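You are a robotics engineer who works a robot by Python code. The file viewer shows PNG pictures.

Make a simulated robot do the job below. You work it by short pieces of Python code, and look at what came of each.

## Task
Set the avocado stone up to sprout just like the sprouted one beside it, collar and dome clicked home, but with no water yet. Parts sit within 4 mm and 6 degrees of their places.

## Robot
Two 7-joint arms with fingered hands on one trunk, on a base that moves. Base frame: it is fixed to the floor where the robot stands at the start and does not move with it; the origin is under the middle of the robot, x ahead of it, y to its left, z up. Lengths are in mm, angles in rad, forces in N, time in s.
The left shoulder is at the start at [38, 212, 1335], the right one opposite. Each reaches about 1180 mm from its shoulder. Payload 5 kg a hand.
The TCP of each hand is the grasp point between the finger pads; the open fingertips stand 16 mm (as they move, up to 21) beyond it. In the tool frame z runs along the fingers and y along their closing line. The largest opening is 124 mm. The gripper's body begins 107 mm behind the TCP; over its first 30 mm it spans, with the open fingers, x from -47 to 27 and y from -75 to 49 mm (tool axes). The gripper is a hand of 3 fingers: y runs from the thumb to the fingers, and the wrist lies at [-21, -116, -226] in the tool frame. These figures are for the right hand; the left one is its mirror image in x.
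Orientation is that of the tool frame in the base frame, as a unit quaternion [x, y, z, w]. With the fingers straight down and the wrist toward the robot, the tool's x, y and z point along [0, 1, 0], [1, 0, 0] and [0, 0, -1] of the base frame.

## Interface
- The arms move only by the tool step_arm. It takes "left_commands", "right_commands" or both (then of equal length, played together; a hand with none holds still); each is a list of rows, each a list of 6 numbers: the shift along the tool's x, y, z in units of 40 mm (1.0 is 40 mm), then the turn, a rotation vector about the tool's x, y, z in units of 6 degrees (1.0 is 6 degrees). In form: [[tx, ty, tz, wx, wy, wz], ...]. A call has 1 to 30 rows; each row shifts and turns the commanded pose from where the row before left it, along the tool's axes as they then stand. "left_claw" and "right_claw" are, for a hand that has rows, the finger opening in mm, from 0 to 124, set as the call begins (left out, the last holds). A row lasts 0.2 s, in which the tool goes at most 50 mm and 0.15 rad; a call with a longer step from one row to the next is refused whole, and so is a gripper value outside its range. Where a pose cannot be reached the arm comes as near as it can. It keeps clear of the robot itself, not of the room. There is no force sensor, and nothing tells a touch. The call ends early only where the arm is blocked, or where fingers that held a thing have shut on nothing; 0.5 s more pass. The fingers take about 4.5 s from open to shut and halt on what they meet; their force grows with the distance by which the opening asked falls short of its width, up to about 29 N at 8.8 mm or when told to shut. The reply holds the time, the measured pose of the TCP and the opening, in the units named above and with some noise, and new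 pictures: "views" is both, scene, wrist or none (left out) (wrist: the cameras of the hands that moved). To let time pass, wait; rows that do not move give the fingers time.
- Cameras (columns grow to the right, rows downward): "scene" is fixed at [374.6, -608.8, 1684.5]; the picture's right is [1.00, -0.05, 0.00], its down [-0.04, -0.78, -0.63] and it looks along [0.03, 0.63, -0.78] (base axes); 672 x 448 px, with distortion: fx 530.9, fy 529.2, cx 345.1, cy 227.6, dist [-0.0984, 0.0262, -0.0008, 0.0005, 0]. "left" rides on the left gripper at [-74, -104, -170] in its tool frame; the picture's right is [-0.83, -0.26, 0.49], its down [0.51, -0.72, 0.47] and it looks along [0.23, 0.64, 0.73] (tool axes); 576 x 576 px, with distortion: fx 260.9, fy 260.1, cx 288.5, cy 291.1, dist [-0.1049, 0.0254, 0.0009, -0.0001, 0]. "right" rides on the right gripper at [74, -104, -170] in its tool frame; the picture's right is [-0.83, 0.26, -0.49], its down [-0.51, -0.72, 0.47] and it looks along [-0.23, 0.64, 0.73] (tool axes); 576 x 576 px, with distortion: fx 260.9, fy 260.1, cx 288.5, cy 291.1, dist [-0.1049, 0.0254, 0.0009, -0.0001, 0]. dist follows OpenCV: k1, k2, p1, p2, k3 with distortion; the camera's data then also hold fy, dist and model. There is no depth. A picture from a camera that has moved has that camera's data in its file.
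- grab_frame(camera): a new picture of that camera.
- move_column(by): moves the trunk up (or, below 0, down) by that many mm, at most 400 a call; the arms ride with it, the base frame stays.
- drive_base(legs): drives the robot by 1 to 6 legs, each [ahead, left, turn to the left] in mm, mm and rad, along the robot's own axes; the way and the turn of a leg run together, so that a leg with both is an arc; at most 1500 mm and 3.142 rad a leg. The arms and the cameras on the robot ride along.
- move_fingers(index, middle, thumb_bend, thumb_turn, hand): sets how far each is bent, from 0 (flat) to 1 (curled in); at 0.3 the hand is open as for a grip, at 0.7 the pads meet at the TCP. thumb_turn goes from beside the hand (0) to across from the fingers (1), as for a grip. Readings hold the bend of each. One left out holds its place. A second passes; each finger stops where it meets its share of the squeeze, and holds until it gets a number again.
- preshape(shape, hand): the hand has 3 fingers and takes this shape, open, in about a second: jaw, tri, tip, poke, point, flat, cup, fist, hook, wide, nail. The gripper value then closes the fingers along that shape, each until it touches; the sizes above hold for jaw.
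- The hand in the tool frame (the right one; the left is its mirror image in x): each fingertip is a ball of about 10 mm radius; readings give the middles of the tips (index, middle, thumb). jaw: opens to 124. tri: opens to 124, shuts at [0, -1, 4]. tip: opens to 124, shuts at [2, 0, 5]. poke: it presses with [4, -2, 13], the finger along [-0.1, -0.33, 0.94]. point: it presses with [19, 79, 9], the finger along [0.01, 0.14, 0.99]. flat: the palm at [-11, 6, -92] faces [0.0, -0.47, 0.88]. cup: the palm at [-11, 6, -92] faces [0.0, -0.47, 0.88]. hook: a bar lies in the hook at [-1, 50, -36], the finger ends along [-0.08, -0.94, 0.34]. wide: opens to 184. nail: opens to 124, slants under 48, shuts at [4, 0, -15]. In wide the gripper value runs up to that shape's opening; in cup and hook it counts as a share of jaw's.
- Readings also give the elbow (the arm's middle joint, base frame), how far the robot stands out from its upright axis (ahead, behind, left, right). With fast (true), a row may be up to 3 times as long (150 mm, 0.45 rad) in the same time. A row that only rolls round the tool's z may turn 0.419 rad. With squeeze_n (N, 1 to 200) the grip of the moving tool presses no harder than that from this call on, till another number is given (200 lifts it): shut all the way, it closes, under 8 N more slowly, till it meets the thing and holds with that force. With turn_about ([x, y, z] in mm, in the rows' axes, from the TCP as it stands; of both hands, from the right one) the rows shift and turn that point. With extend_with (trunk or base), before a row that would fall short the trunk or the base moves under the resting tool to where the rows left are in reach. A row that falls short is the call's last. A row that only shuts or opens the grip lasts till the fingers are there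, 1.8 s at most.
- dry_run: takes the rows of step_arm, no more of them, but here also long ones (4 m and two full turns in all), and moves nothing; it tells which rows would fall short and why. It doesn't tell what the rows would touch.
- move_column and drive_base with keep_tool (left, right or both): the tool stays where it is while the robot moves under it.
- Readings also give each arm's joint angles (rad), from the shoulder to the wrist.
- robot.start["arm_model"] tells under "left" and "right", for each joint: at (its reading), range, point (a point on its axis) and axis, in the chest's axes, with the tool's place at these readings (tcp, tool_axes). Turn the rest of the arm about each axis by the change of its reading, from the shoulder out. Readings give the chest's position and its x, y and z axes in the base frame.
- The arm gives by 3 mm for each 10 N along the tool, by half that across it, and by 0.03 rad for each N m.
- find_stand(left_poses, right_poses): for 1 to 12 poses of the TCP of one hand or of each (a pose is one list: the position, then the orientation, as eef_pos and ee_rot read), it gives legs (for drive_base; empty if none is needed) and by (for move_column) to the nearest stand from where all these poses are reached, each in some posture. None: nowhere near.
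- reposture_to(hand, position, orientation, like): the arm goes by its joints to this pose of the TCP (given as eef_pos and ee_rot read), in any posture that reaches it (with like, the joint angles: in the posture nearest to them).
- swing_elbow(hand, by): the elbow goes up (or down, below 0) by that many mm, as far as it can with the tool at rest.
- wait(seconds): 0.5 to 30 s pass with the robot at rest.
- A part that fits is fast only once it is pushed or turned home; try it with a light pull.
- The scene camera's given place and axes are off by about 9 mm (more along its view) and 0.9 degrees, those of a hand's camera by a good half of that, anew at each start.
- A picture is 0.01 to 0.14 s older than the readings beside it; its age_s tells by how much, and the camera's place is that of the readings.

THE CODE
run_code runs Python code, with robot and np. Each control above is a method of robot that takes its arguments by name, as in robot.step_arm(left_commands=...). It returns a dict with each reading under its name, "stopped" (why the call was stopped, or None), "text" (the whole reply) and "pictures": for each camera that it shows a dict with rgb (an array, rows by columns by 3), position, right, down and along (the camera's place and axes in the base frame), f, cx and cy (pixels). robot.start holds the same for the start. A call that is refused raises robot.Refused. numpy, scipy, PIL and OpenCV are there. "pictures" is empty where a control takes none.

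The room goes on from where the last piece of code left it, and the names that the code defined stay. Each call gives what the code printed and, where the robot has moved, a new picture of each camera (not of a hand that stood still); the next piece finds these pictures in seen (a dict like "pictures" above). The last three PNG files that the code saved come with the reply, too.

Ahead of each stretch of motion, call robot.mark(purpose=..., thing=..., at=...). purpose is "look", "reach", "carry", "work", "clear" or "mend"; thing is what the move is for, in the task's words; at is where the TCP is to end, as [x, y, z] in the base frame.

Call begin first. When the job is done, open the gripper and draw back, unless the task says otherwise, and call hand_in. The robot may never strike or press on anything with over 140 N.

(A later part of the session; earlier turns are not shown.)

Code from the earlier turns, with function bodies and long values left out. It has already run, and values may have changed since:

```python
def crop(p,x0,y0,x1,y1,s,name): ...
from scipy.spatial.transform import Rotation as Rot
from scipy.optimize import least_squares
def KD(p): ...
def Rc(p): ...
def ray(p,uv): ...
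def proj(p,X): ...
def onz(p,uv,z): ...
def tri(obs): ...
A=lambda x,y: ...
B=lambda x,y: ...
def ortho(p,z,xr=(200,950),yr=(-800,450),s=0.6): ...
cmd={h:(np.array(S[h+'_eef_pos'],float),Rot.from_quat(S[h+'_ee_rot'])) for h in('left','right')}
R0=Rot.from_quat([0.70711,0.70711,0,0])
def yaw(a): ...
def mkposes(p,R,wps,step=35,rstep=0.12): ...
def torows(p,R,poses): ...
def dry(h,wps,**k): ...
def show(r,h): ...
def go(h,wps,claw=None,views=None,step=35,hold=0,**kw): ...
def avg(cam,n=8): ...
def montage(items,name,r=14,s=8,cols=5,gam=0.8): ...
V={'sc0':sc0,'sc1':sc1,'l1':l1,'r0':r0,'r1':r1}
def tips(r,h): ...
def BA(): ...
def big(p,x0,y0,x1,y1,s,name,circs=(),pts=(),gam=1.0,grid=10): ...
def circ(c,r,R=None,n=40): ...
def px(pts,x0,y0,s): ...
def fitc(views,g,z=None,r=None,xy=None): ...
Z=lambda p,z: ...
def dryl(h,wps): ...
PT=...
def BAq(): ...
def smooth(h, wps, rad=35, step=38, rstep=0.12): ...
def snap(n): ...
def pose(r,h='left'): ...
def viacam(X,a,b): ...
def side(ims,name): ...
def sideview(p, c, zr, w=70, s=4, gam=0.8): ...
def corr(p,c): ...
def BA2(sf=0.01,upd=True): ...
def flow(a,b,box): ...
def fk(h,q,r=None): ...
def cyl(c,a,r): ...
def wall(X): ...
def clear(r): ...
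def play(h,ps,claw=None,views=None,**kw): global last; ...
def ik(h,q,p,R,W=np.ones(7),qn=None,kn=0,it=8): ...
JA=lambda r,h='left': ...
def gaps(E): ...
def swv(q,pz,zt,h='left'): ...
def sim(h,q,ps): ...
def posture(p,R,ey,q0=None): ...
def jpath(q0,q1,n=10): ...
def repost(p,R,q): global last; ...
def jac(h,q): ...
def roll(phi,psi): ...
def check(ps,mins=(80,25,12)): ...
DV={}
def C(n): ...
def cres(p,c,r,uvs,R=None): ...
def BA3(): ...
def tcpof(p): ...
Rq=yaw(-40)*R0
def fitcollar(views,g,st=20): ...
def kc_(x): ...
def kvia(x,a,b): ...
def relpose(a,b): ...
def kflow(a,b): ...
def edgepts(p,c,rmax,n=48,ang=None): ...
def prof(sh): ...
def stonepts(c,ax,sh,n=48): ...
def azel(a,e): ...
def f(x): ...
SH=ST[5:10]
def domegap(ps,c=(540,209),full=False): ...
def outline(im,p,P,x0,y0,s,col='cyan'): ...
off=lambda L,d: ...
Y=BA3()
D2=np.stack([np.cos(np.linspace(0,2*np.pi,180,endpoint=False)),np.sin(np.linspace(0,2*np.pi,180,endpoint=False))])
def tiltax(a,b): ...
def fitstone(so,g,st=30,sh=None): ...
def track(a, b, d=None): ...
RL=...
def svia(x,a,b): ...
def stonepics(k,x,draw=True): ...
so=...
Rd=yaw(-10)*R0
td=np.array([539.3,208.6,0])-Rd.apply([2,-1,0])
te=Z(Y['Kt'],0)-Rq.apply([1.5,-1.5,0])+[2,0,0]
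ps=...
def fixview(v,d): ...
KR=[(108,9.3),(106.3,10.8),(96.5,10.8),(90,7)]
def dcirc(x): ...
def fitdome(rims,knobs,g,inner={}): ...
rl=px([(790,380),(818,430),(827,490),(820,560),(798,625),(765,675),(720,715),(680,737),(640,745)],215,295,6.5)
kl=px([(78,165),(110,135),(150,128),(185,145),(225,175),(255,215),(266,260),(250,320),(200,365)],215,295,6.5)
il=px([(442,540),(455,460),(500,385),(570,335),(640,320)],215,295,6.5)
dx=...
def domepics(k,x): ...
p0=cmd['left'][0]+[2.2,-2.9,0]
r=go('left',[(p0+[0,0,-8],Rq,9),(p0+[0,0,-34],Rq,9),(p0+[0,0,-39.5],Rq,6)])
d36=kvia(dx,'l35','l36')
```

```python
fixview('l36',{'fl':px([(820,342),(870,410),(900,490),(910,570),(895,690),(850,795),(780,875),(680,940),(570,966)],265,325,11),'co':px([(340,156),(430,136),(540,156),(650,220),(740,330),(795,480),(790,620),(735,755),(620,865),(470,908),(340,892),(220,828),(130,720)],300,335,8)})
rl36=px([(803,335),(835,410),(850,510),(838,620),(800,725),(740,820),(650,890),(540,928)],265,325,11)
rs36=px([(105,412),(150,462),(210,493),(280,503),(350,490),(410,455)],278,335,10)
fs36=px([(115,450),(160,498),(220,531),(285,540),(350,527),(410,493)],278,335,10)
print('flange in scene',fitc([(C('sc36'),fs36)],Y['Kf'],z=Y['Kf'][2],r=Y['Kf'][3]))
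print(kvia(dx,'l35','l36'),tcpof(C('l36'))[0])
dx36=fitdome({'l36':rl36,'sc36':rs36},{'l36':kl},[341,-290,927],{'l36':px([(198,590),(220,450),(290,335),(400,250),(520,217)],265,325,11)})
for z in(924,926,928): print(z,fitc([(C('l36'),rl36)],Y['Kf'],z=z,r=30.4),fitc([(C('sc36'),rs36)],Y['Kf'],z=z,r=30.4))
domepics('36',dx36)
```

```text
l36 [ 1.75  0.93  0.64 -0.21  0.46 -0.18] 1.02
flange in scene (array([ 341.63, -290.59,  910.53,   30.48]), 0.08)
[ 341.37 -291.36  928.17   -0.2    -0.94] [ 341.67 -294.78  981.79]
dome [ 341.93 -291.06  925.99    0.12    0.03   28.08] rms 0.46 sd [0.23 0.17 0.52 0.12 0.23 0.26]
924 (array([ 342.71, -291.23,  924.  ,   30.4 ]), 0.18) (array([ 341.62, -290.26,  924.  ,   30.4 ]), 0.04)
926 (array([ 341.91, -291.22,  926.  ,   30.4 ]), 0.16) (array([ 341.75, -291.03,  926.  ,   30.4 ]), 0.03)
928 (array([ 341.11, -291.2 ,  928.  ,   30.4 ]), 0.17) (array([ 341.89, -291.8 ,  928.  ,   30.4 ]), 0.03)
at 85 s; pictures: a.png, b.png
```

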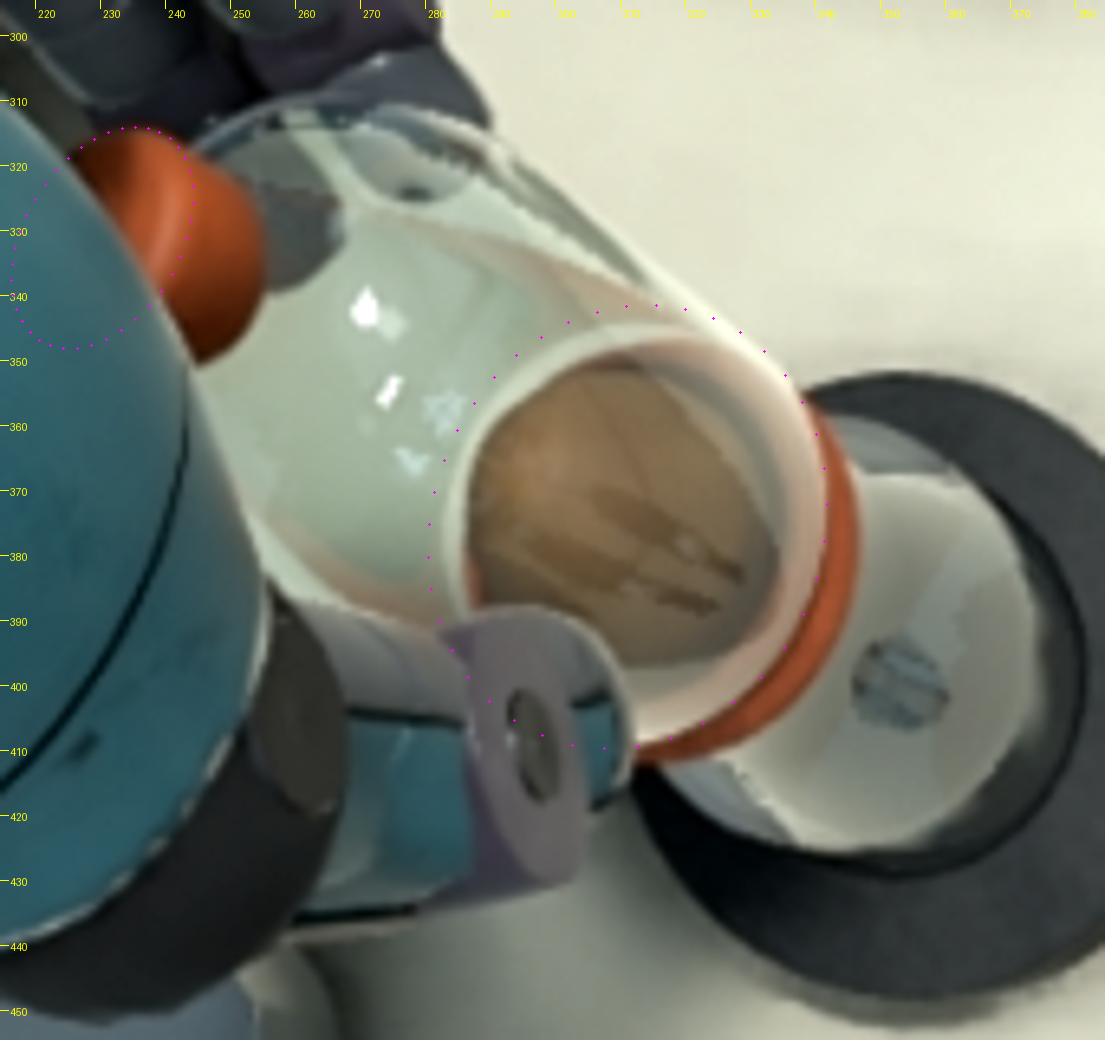

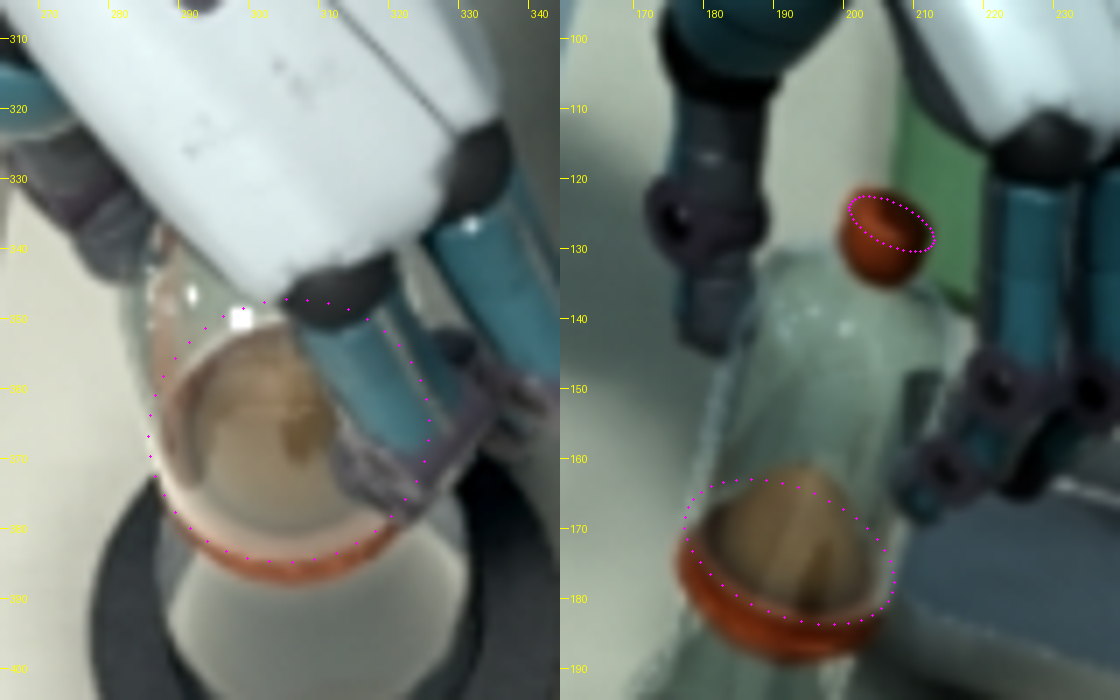

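```python
pe=cmd['left'][0]+[.6,.6,0]
r=go('left',[(pe+[0,0,-3],Rq,4),(pe+[0,0,-16],Rq,2.7)])
snap('37'); track('r36','r37',RL)
LM=[PT['mk']+[0,0,-8],[*PT['mk'][:2],982],[*PT['mk'][:2],930],[440,-470,795],[350,-490,795],PT['sFR'],[590,-490,790],[790,-525,881],[293,-262,800],[300,-328,800],[355,-345,805],[440,-150,815],[455,0,815],[650,-60,790],[470,100,795],[730,75,795]]
relpose('l36','l37')
def dflow(a,b): print('knob in hand',flow('l'+a,'l'+b,(230,311,250,332)),'knob in right cam',flow('r'+a,'r'+b,(196,119,215,143)),'model',flow('r'+a,'r'+b,(190,220,275,325)))
dflow('36','37')
def dpics(a,b):
    side([big(C('l'+k),220,300,390,440,3.6,None) for k in(a,b)],'a.png')
    side([big(C('r'+k),160,115,230,230,8,None) for k in(a,b)],'b.png')
    side([big(C('sc'+k),275,335,345,420,8,None) for k in(a,b)],'c.png')
dpics('36','37')
```

```text
t 86.2 stopped None
  eef_pos [342.5, -294.6, 970.4]
  ee_rot [0.907, 0.422, 0.003, 0.0]
  width 51.2
  bend [0.54, 0.54, 0.54, 1.0]
  fingertips [[-8.1, 34.4, 4.7], [14.4, 33.6, 4.5], [-0.7, -37.5, 3.6]]
  joint angles [0.744, 0.305, -0.77, 2.264, 0.433, -1.677, 0.36]
  elbow [108.1, 115.8, 931.1]
  err [-4.67  0.1  -0.1 ] [ 0.15 -0.31 -0.1 ] chest [-141.2, -216.3, 1341.0]
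r37 n 10 [ 0.43 -0.61  0.01 -0.07 -0.12 -0.08] rms 0.26
l37 vs l36 n 10 tcp moved [  0.28   0.24 -12.48] turn [-0.06 -0.03  0.02] rms 0.35
knob in hand [-0.7  -0.06  0.99] knob in right cam [-1.08  5.63  0.94] model [0.29 0.14 1.  ]
at 86 s; pictures: scene, left, a.png, b.png, c.png
```

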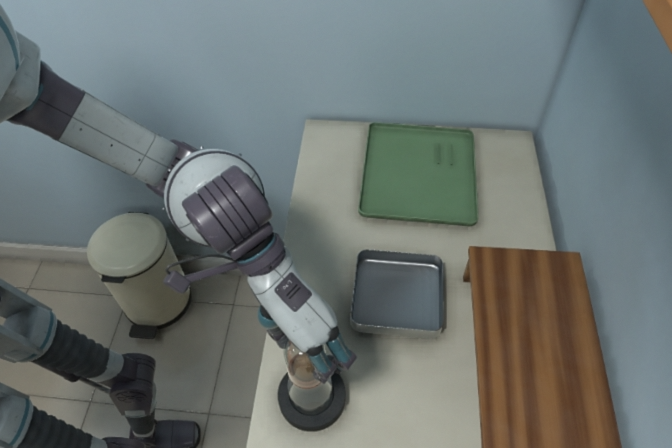

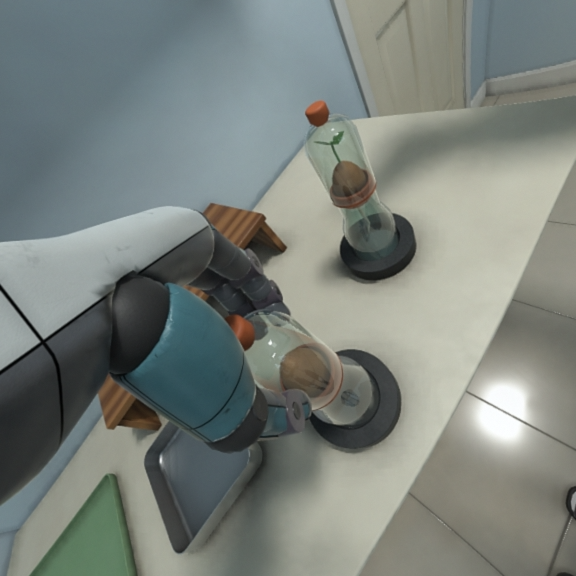

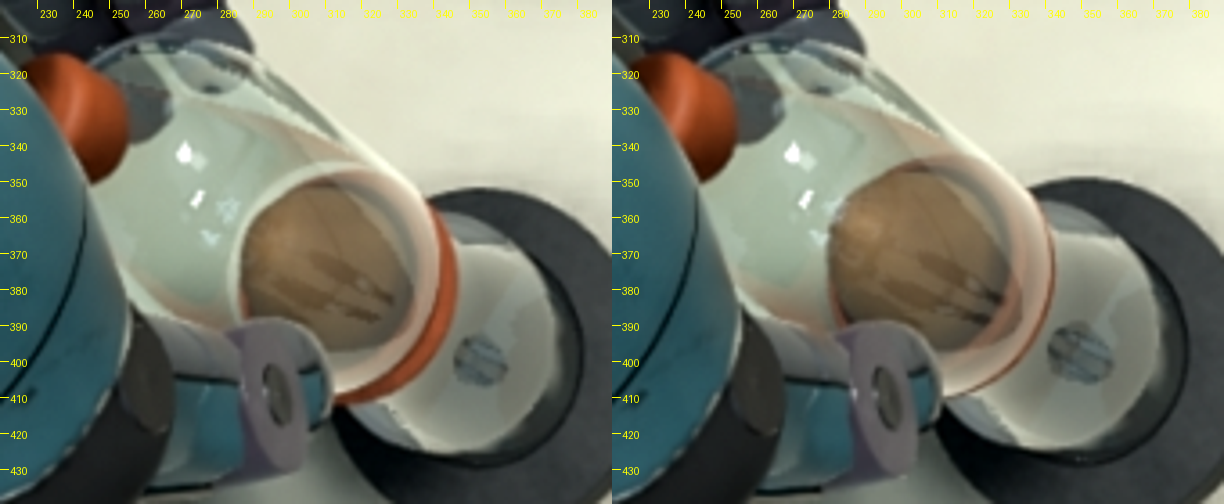

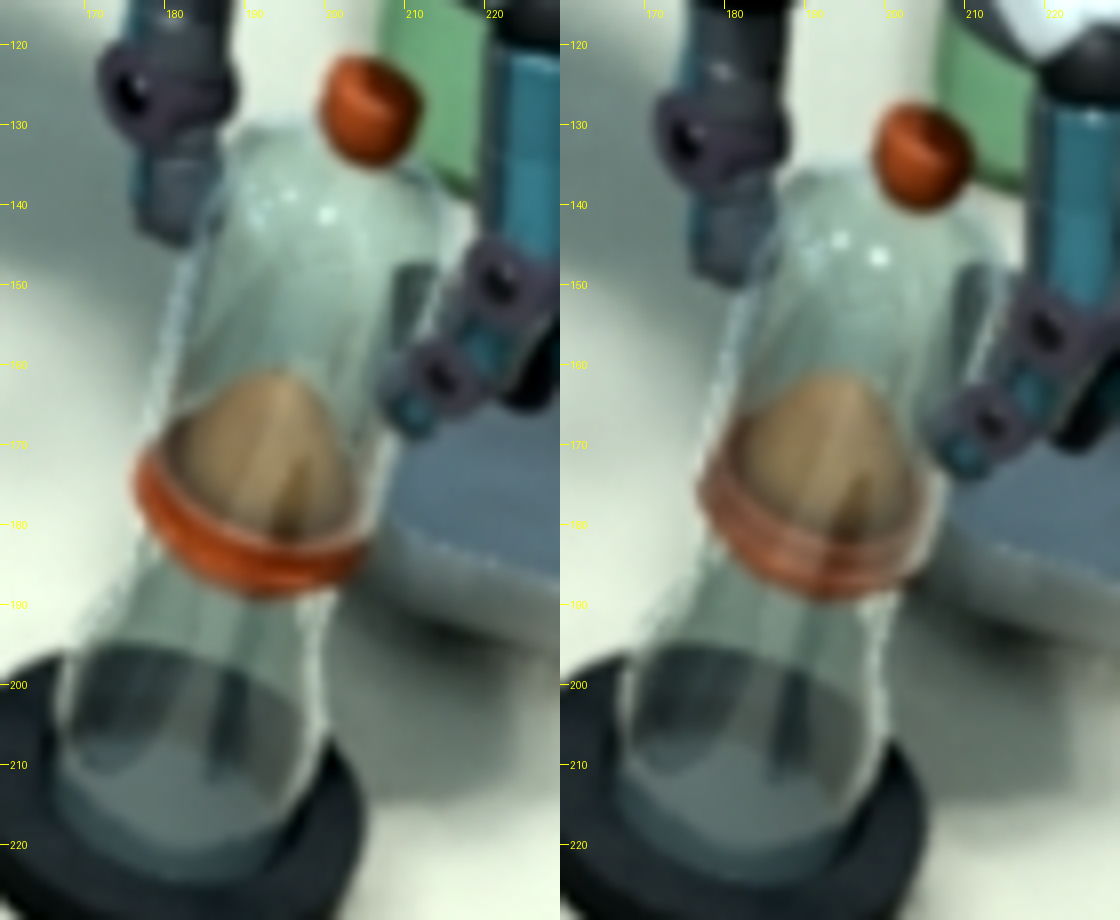

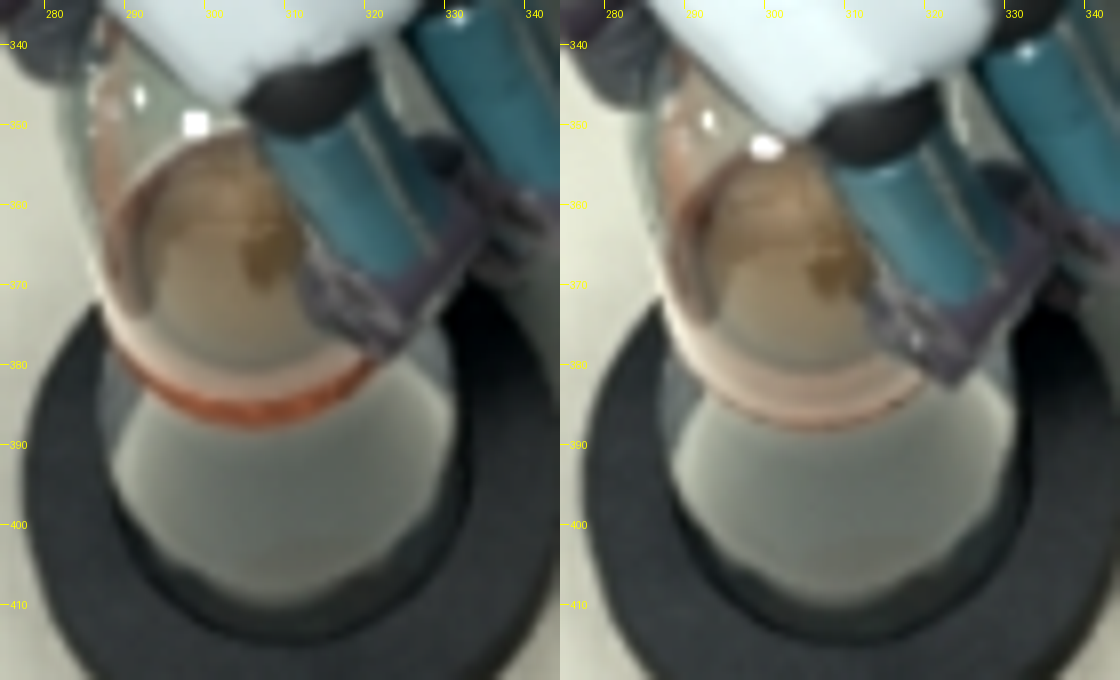

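```python
robot.mark(purpose='work',thing='dome',at=[342,-294.5,968])
r=go('left',[(pe+[0,0,-21.5],Rq,2)],squeeze_n=26)
snap('38'); track('r37','r38',RL); relpose('l37','l38'); dflow('37','38'); dpics('37','38')
```

```text
t 87.1 stopped None
  eef_pos [342.1, -294.9, 969.5]
  ee_rot [0.907, 0.421, 0.002, 0.002]
  width 50.3
  bend [0.54, 0.54, 0.54, 1.0]
  fingertips [[-8.1, 34.4, 4.7], [15.0, 34.2, 4.8], [-0.7, -37.5, 3.6]]
  joint angles [0.742, 0.307, -0.77, 2.262, 0.431, -1.672, 0.358]
  elbow [110.2, 114.4, 931.9]
  err [-5.07 -0.2   4.5 ] [-0.11 -0.3  -0.2 ] chest [-141.6, -215.4, 1341.6]
r38 n 10 [-0.52  0.08  0.18 -0.01 -0.01 -0.08] rms 0.20
l38 vs l37 n 11 tcp moved [-0.36  0.59 -0.62] turn [-0.16 -0.2  -0.02] rms 0.15
knob in hand [-0.81 -0.4   0.98] knob in right cam [0.36 0.17 0.99] model [0.33 0.13 1.  ]
at 87 s; pictures: scene, a.png, b.png, c.png
```

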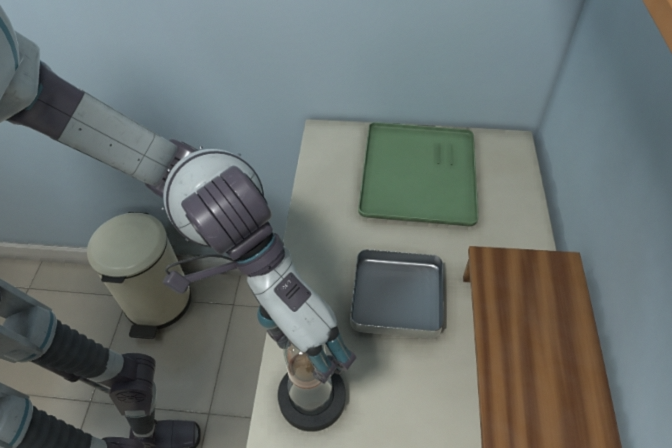

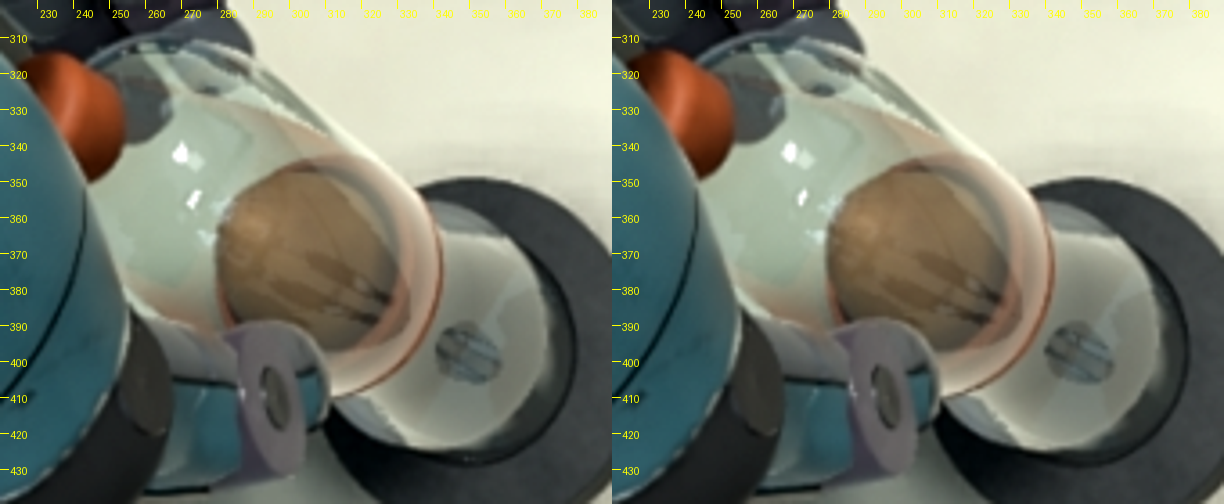

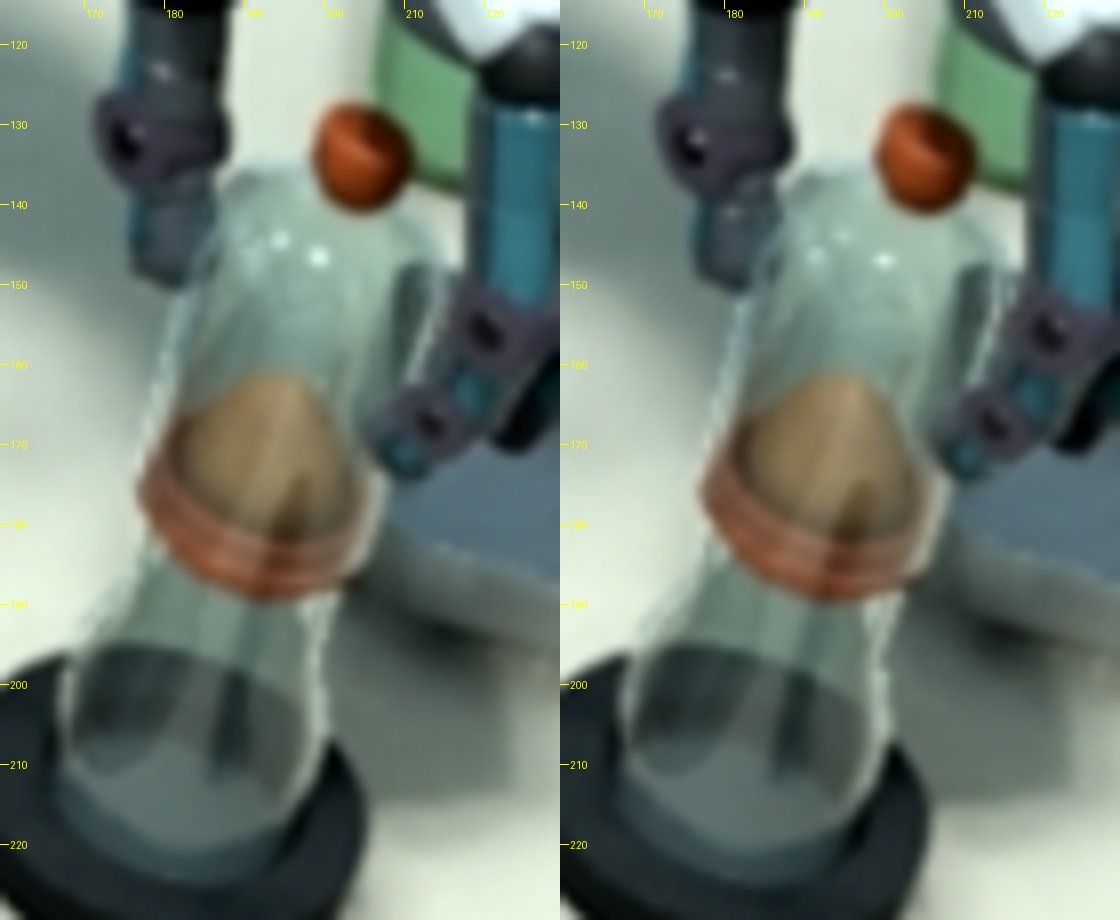

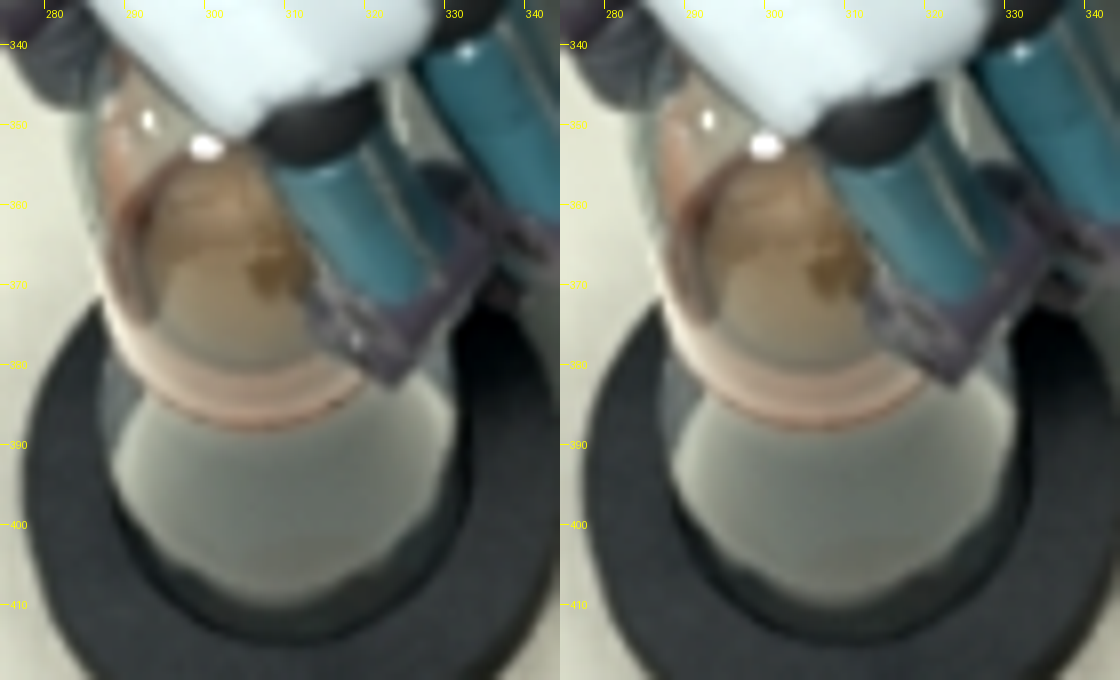

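```python
robot.mark(purpose='work',thing='dome',at=[342,-294.5,974.5])
r=go('left',[(pe+[0,0,-12.5],Rq,3),(pe+[0,0,-7],Rq,2)])
snap('39'); track('r38','r39',RL); relpose('l38','l39'); dflow('38','39'); dpics('38','39')
print('collar in right cam',flow('r38','r39',(176,160,206,190)),'coaster',flow('r38','r39',(152,222,205,240)),'collar in hand cam',flow('l38','l39',(315,345,345,405)))
```

```text
t 88.8 stopped None
  eef_pos [343.0, -293.1, 975.9]
  ee_rot [0.907, 0.421, 0.002, 0.001]
  width 49.2
  bend [0.54, 0.54, 0.56, 1.0]
  fingertips [[-8.1, 34.4, 4.7], [15.0, 34.2, 4.8], [-0.7, -37.5, 3.6]]
  joint angles [0.75, 0.302, -0.766, 2.265, 0.438, -1.688, 0.36]
  elbow [114.2, 111.5, 933.9]
  err [-4.17  1.6  -3.6 ] [-0.01 -0.26 -0.2 ] chest [-141.4, -215.5, 1340.9]
r39 n 10 [-0.14  0.29  0.28  0.03 -0.06  0.02] rms 0.20
l39 vs l38 n 11 tcp moved [0.86 0.82 5.32] turn [-0.03  0.09 -0.06] rms 0.77
knob in hand [0.84 0.72 0.98] knob in right cam [ 0.5  -1.63  0.95] model [-0.81  0.02  1.  ]
collar in right cam [ 0.26 -1.09  0.98] coaster [-0.71 -0.04  1.  ] collar in hand cam [0.81 0.61 0.96]
at 89 s; pictures: scene, left, a.png, b.png, c.png
```

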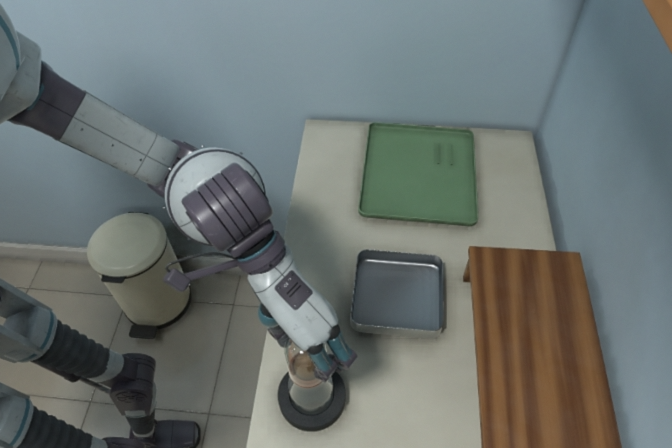

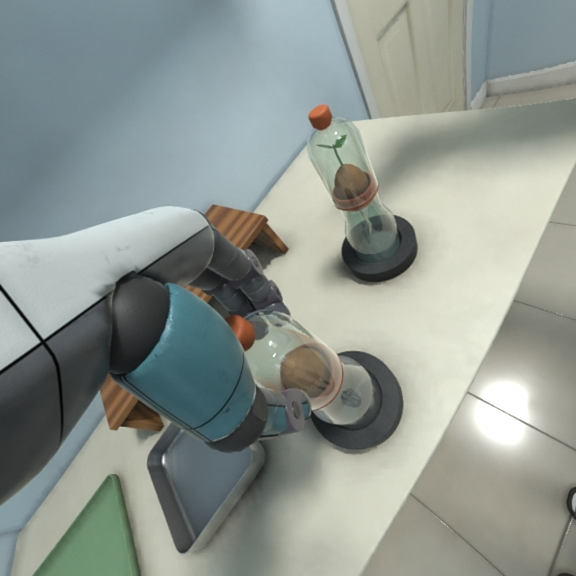

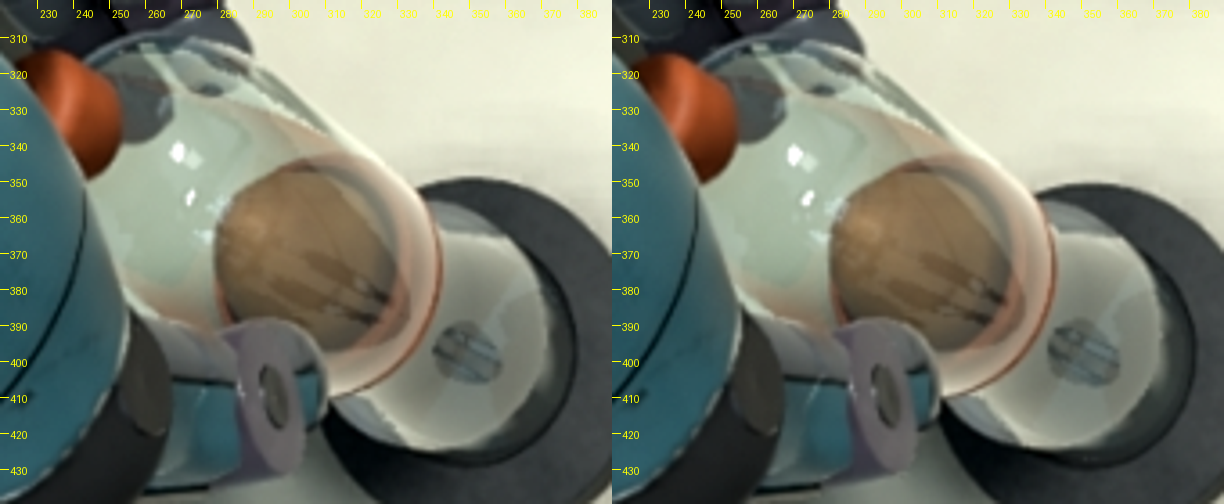

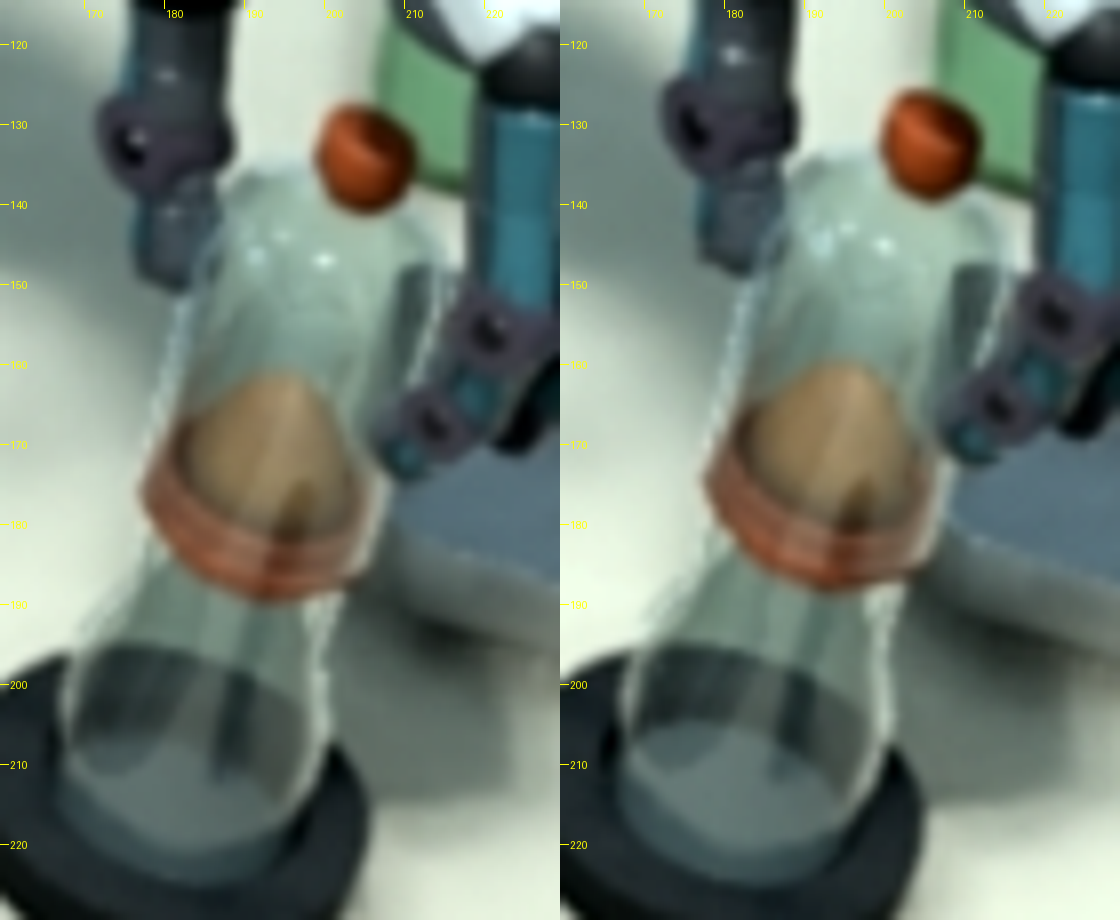

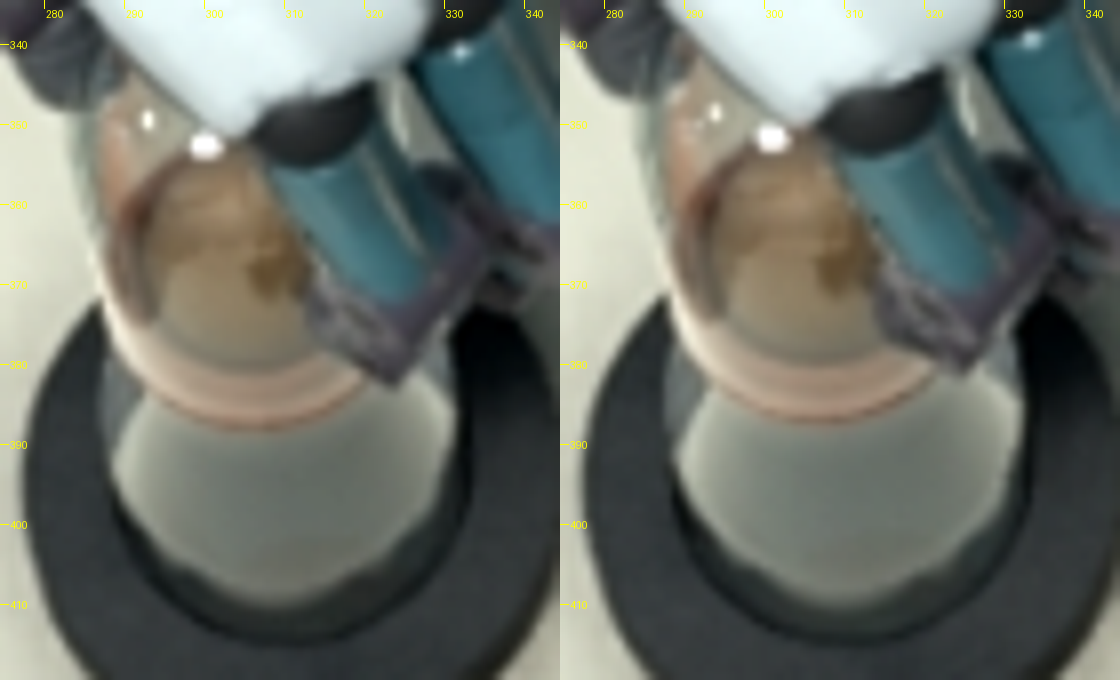

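```python
robot.mark(purpose='work',thing='dome',at=[342,-294.5,970])
r=go('left',[(pe+[0,0,-13.5],Rq,1.7)])
robot.mark(purpose='clear',thing='dome',at=[440,-140,1030])
r=play('left',[cmd['left']],claw=92)
p0=cmd['left'][0]
if r['left_width']>85 and not r['stopped']:
    ps=check(smooth('left',[(p0+Rq.apply([55,0,-65]),Rq),([444,-140,1034],yaw(-48)*R0)],rad=15,step=32))
    r=play('left',ps,claw=124); clear(r)
snap('40'); track('r39','r40',RL)
side([sideview(C('l40'),PT['mk'],(770,1040),w=65,s=4),sideview(C('l40'),Y['Kt'],(770,1040),w=65,s=4)],'a.png')
side([sideview(C('r40'),PT['mk'],(770,1040),w=65,s=4),sideview(C('r40'),Y['Kt'],(770,1040),w=65,s=4)],'b.png')
u,v=proj(C('l40'),[342,-290,925])[0].astype(int); o40=(u-45,v-45); print(o40); big(C('l40'),u-45,v-45,u+45,v+45,11,'c.png')
```

```text
t 90.0 stopped None
  eef_pos [341.6, -293.8, 971.1]
  ee_rot [0.907, 0.421, 0.002, 0.001]
  width 49.1
  bend [0.54, 0.54, 0.56, 1.0]
  fingertips [[-8.1, 34.4, 4.7], [15.0, 34.2, 4.8], [-0.7, -37.5, 3.6]]
  joint angles [0.745, 0.305, -0.768, 2.262, 0.433, -1.677, 0.358]
  elbow [111.4, 114.3, 930.8]
  err [-5.57  0.9  -1.9 ] [-0.01 -0.26 -0.2 ] chest [-142.0, -215.0, 1341.8]
t 91.7 stopped None
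  eef_pos [342.8, -294.4, 970.1]
  ee_rot [0.907, 0.421, 0.002, 0.001]
  width 91.0
  bend [0.4, 0.4, 0.41, 0.99]
  fingertips [[-7.2, 54.9, 4.8], [14.6, 56.2, 5.0], [-0.8, -57.0, 3.2]]
  joint angles [0.744, 0.305, -0.77, 2.262, 0.433, -1.676, 0.358]
  elbow [111.4, 114.3, 930.8]
  err [-4.37  0.3  -2.9 ] [-0.01 -0.26 -0.2 ] chest [-141.6, -215.0, 1341.8]
9 rows; gaps [151.67 258.46 416.74] q [ 0.89  0.57 -0.53  2.13  0.92 -1.56  0.08] q4max 2.26 elbow [ 139.84  238.13 1013.98]
t 93.9 stopped None
  eef_pos [435.7, -138.9, 1032.9]
  ee_rot [0.934, 0.357, 0.002, 0.001]
  width 117.6
  bend [0.3, 0.3, 0.33, 0.97]
  fingertips [[-8.0, 71.5, 4.1], [14.6, 71.1, 5.6], [0.0, -72.3, 2.9]]
  joint angles [0.827, 0.504, -0.443, 2.147, 0.88, -1.632, 0.021]
  elbow [129.0, 212.1, 984.8]
  err [-8.3  1.1 -1.1] [-0.02 -0.26 -0.16] chest [-141.6, -214.8, 1342.0]
wall gap elbow 181.53977607466643 forearm 273.0440590818846 wrist 415.20589258014746
r40 n 10 [ 0.06  0.21  0.02  0.05 -0.04  0.  ] rms 0.15
(np.int64(411), np.int64(219))
at 95 s; pictures: scene, left, a.png, b.png, c.png
```

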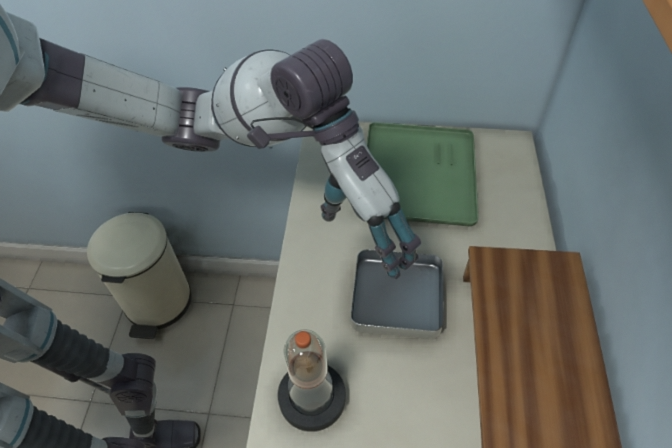

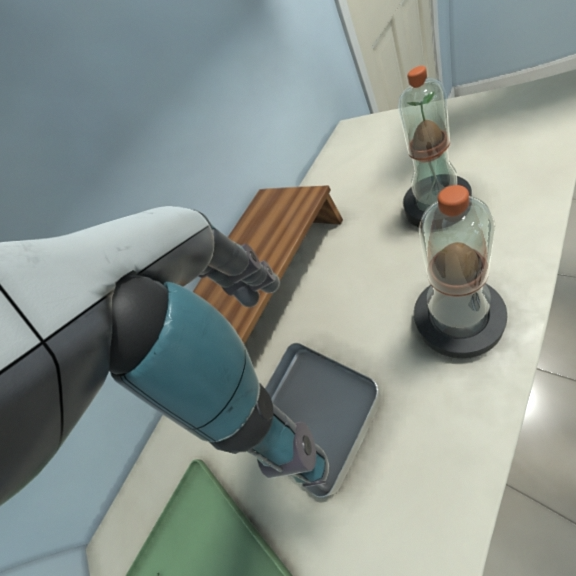

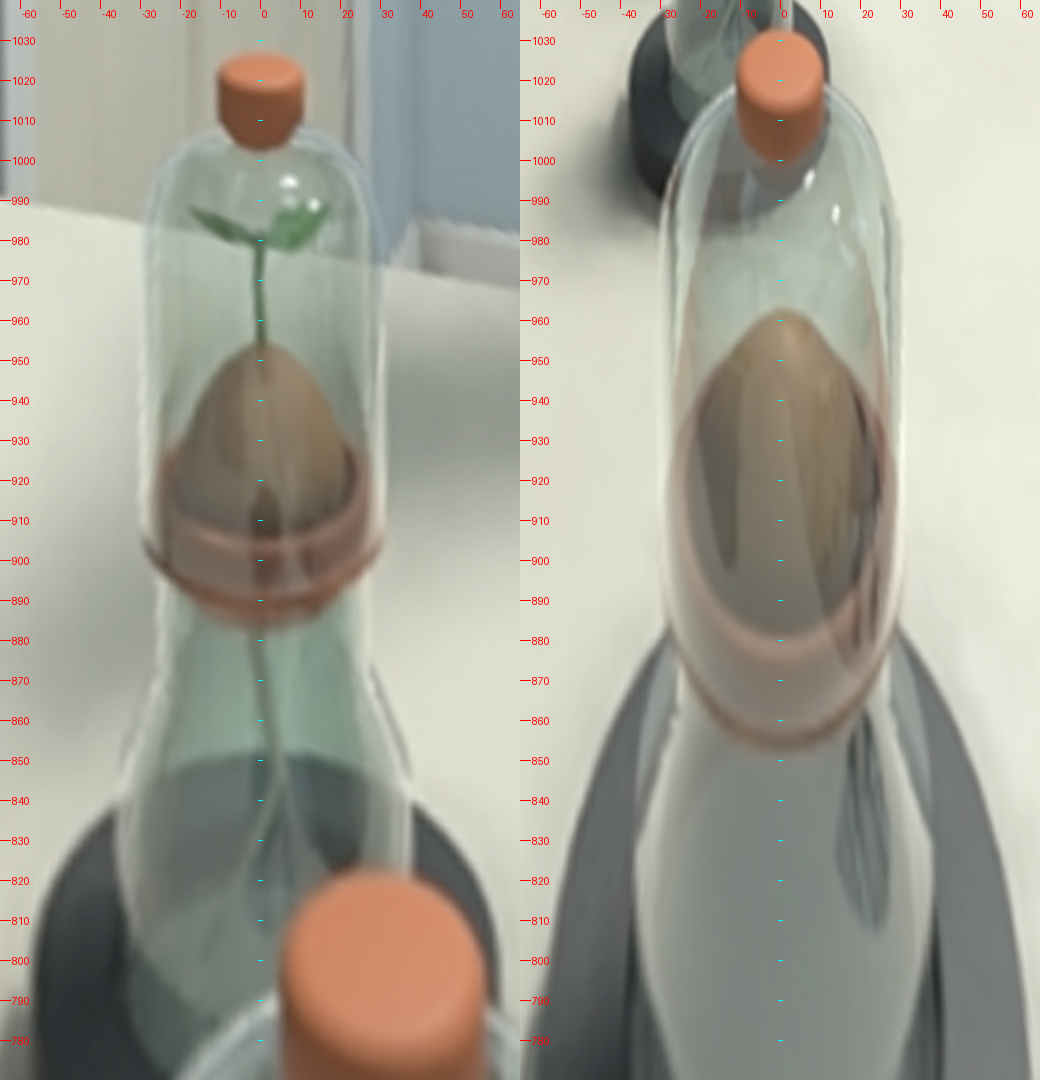

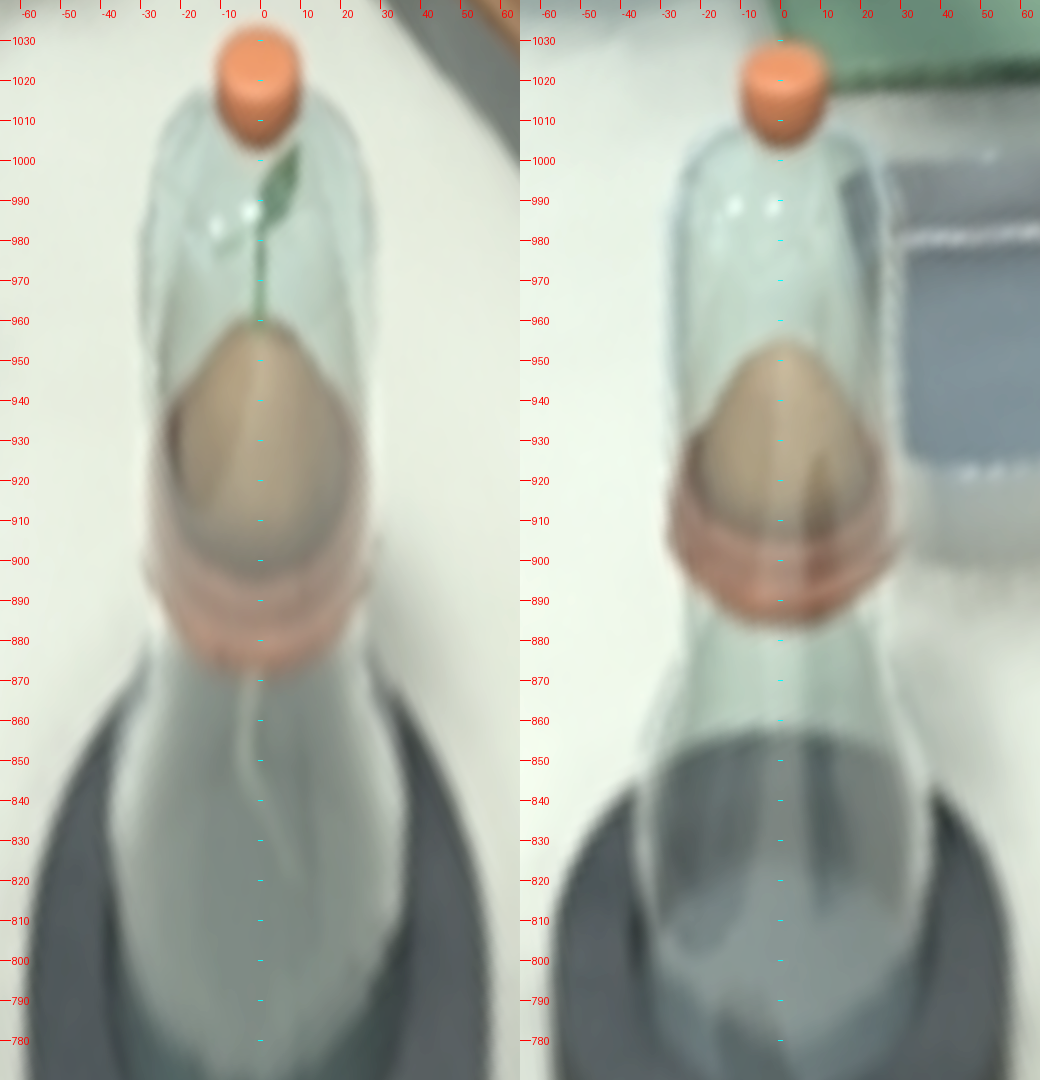

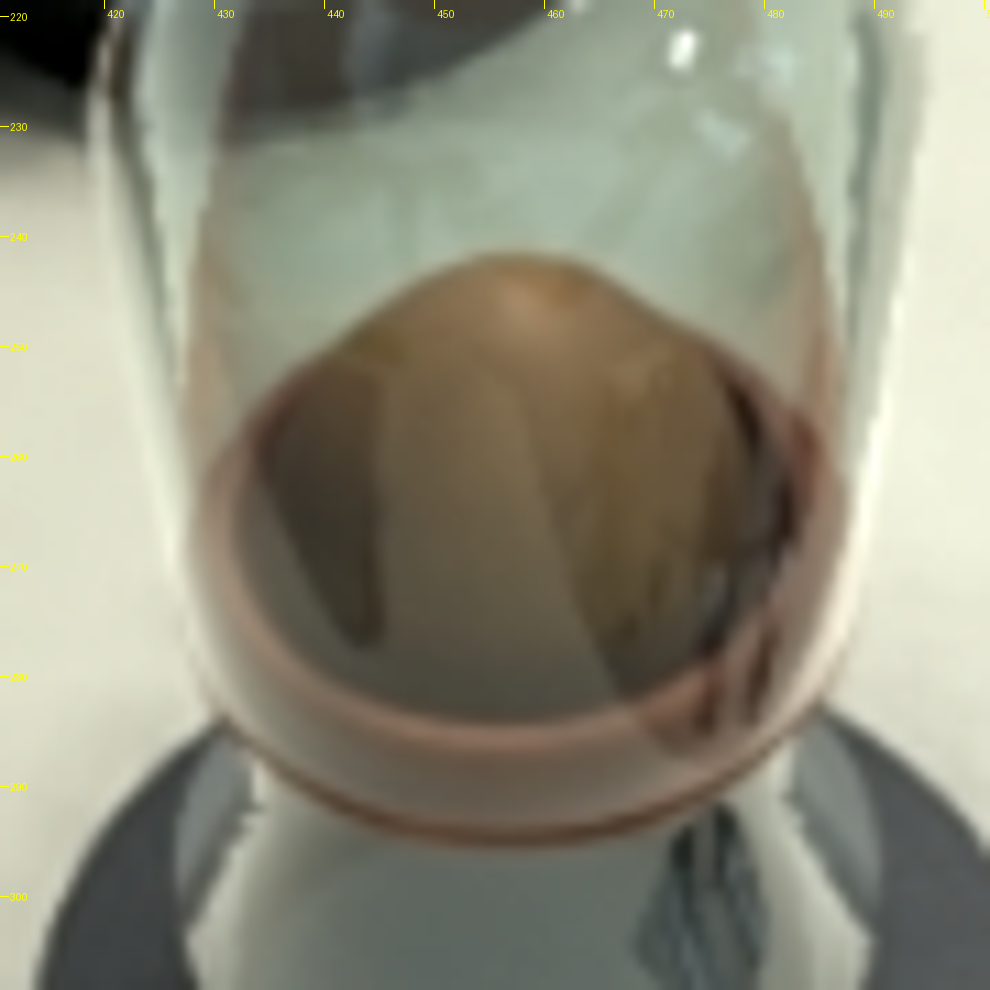

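```python
fixview('l40',{'fl':px([(250,748),(320,803),(410,838),(510,849),(610,838),(700,802),(780,742)],*o40,11),'ti':px([(235,530),(260,610),(330,675),(420,715),(510,725),(600,712)],*o40,11)})
fitstone({'l40':px([(350,335),(410,285),(460,260),(515,252),(570,262),(620,290),(660,320)],*o40,11),'r40':np.array(so['r30'])+flow('r30','r40',(184,157,204,172))[:2],'sc30':so['sc30']},[342,-290,925])
def blob(v,X,r):
    u,w=proj(C(v),X)[0].astype(int); a=V[v]['rgb'][w-r:w+r+1,u-r:u+r+1].astype(float); m=(a[...,0]-a[...,1])/(a[...,0]+a[...,1])>.12; yy,xx=np.nonzero(m); return (u-r+xx.mean(),w-r+yy.mean())
X=[342,-290,1015]; print('new knob',tri([(C(v),blob(v,X,r)) for v,r in(('l40',22),('r40',10),('sc40',11))]))
X=[*PT['mk'][:2],1015]; print('model knob',tri([(C(v),blob(v,X,r)) for v,r in(('l40',15),('r40',12))]))
for n,b in(('tray',(355,200,400,226)),('pan',(348,300,385,338)),('shelf',(540,240,590,280)),('coaster',(274,405,350,434))): print(n,flow('sc1','sc40',b))
```

```text
l40 [ 0.07  0.21  0.27  0.03  0.   -0.01] 0.58
stone [ 343.16 -289.94  927.42  -28.16   31.92    0.53] rms 1.52 sd [ 0.46  0.42  0.47 14.73 10.07  0.33]
new knob (array([ 342.85, -290.59, 1017.  ]), [0.8, 0.4, 0.6])
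model knob (array([ 401.73, -514.51, 1016.67]), [1.0, 1.0])
tray [ 9.   12.   -0.31]
pan [-0.06 -0.    1.  ]
shelf [0.02 0.01 1.  ]
coaster [-0.1   0.15  0.98]
at 95 s; pictures: none, as the robot has not moved
```

```python
print(flow('r30','r40',(184,157,204,172)))
sh_=proj(C('r40'),[342.8,-290.5,930])[0]-proj(C('r30'),[342.2,-290.3,930])[0]; print(sh_)
xf=fitstone({'l40':px([(350,335),(410,285),(460,260),(515,252),(570,262),(620,290),(660,320)],*o40,11),'r40':np.array(so['r30'])+sh_,'sc30':so['sc30']},[342,-290,925],st=10)
P=stonepts([342.3,-290.3,924.3],[0,0,1],SH)
side([outline(big(C('l40'),420,230,495,305,8,None),C('l40'),P,420,230,8),outline(big(C('r40'),172,152,212,192,15,None),C('r40'),P,172,152,15)],'a.png')
side([big(C(v),345,110,495,235,4,None,grid=20) for v in('sc1','sc40')],'b.png')
print('tray',flow('sc1','sc40',(462,205,490,235)),flow('sc1','sc40',(455,118,485,140)))
```

```text
[ 5.45 -2.68  0.78]
[0.42 0.15]
stone [ 342.06 -289.79  924.66    1.8     0.78   -0.05] rms 0.29 sd [0.26 0.37 0.39 2.05 2.03 0.2 ]
tray [ 0.1  -0.01  1.  ] [ 0.06 -0.09  0.99]
at 95 s; pictures: a.png, b.png
```

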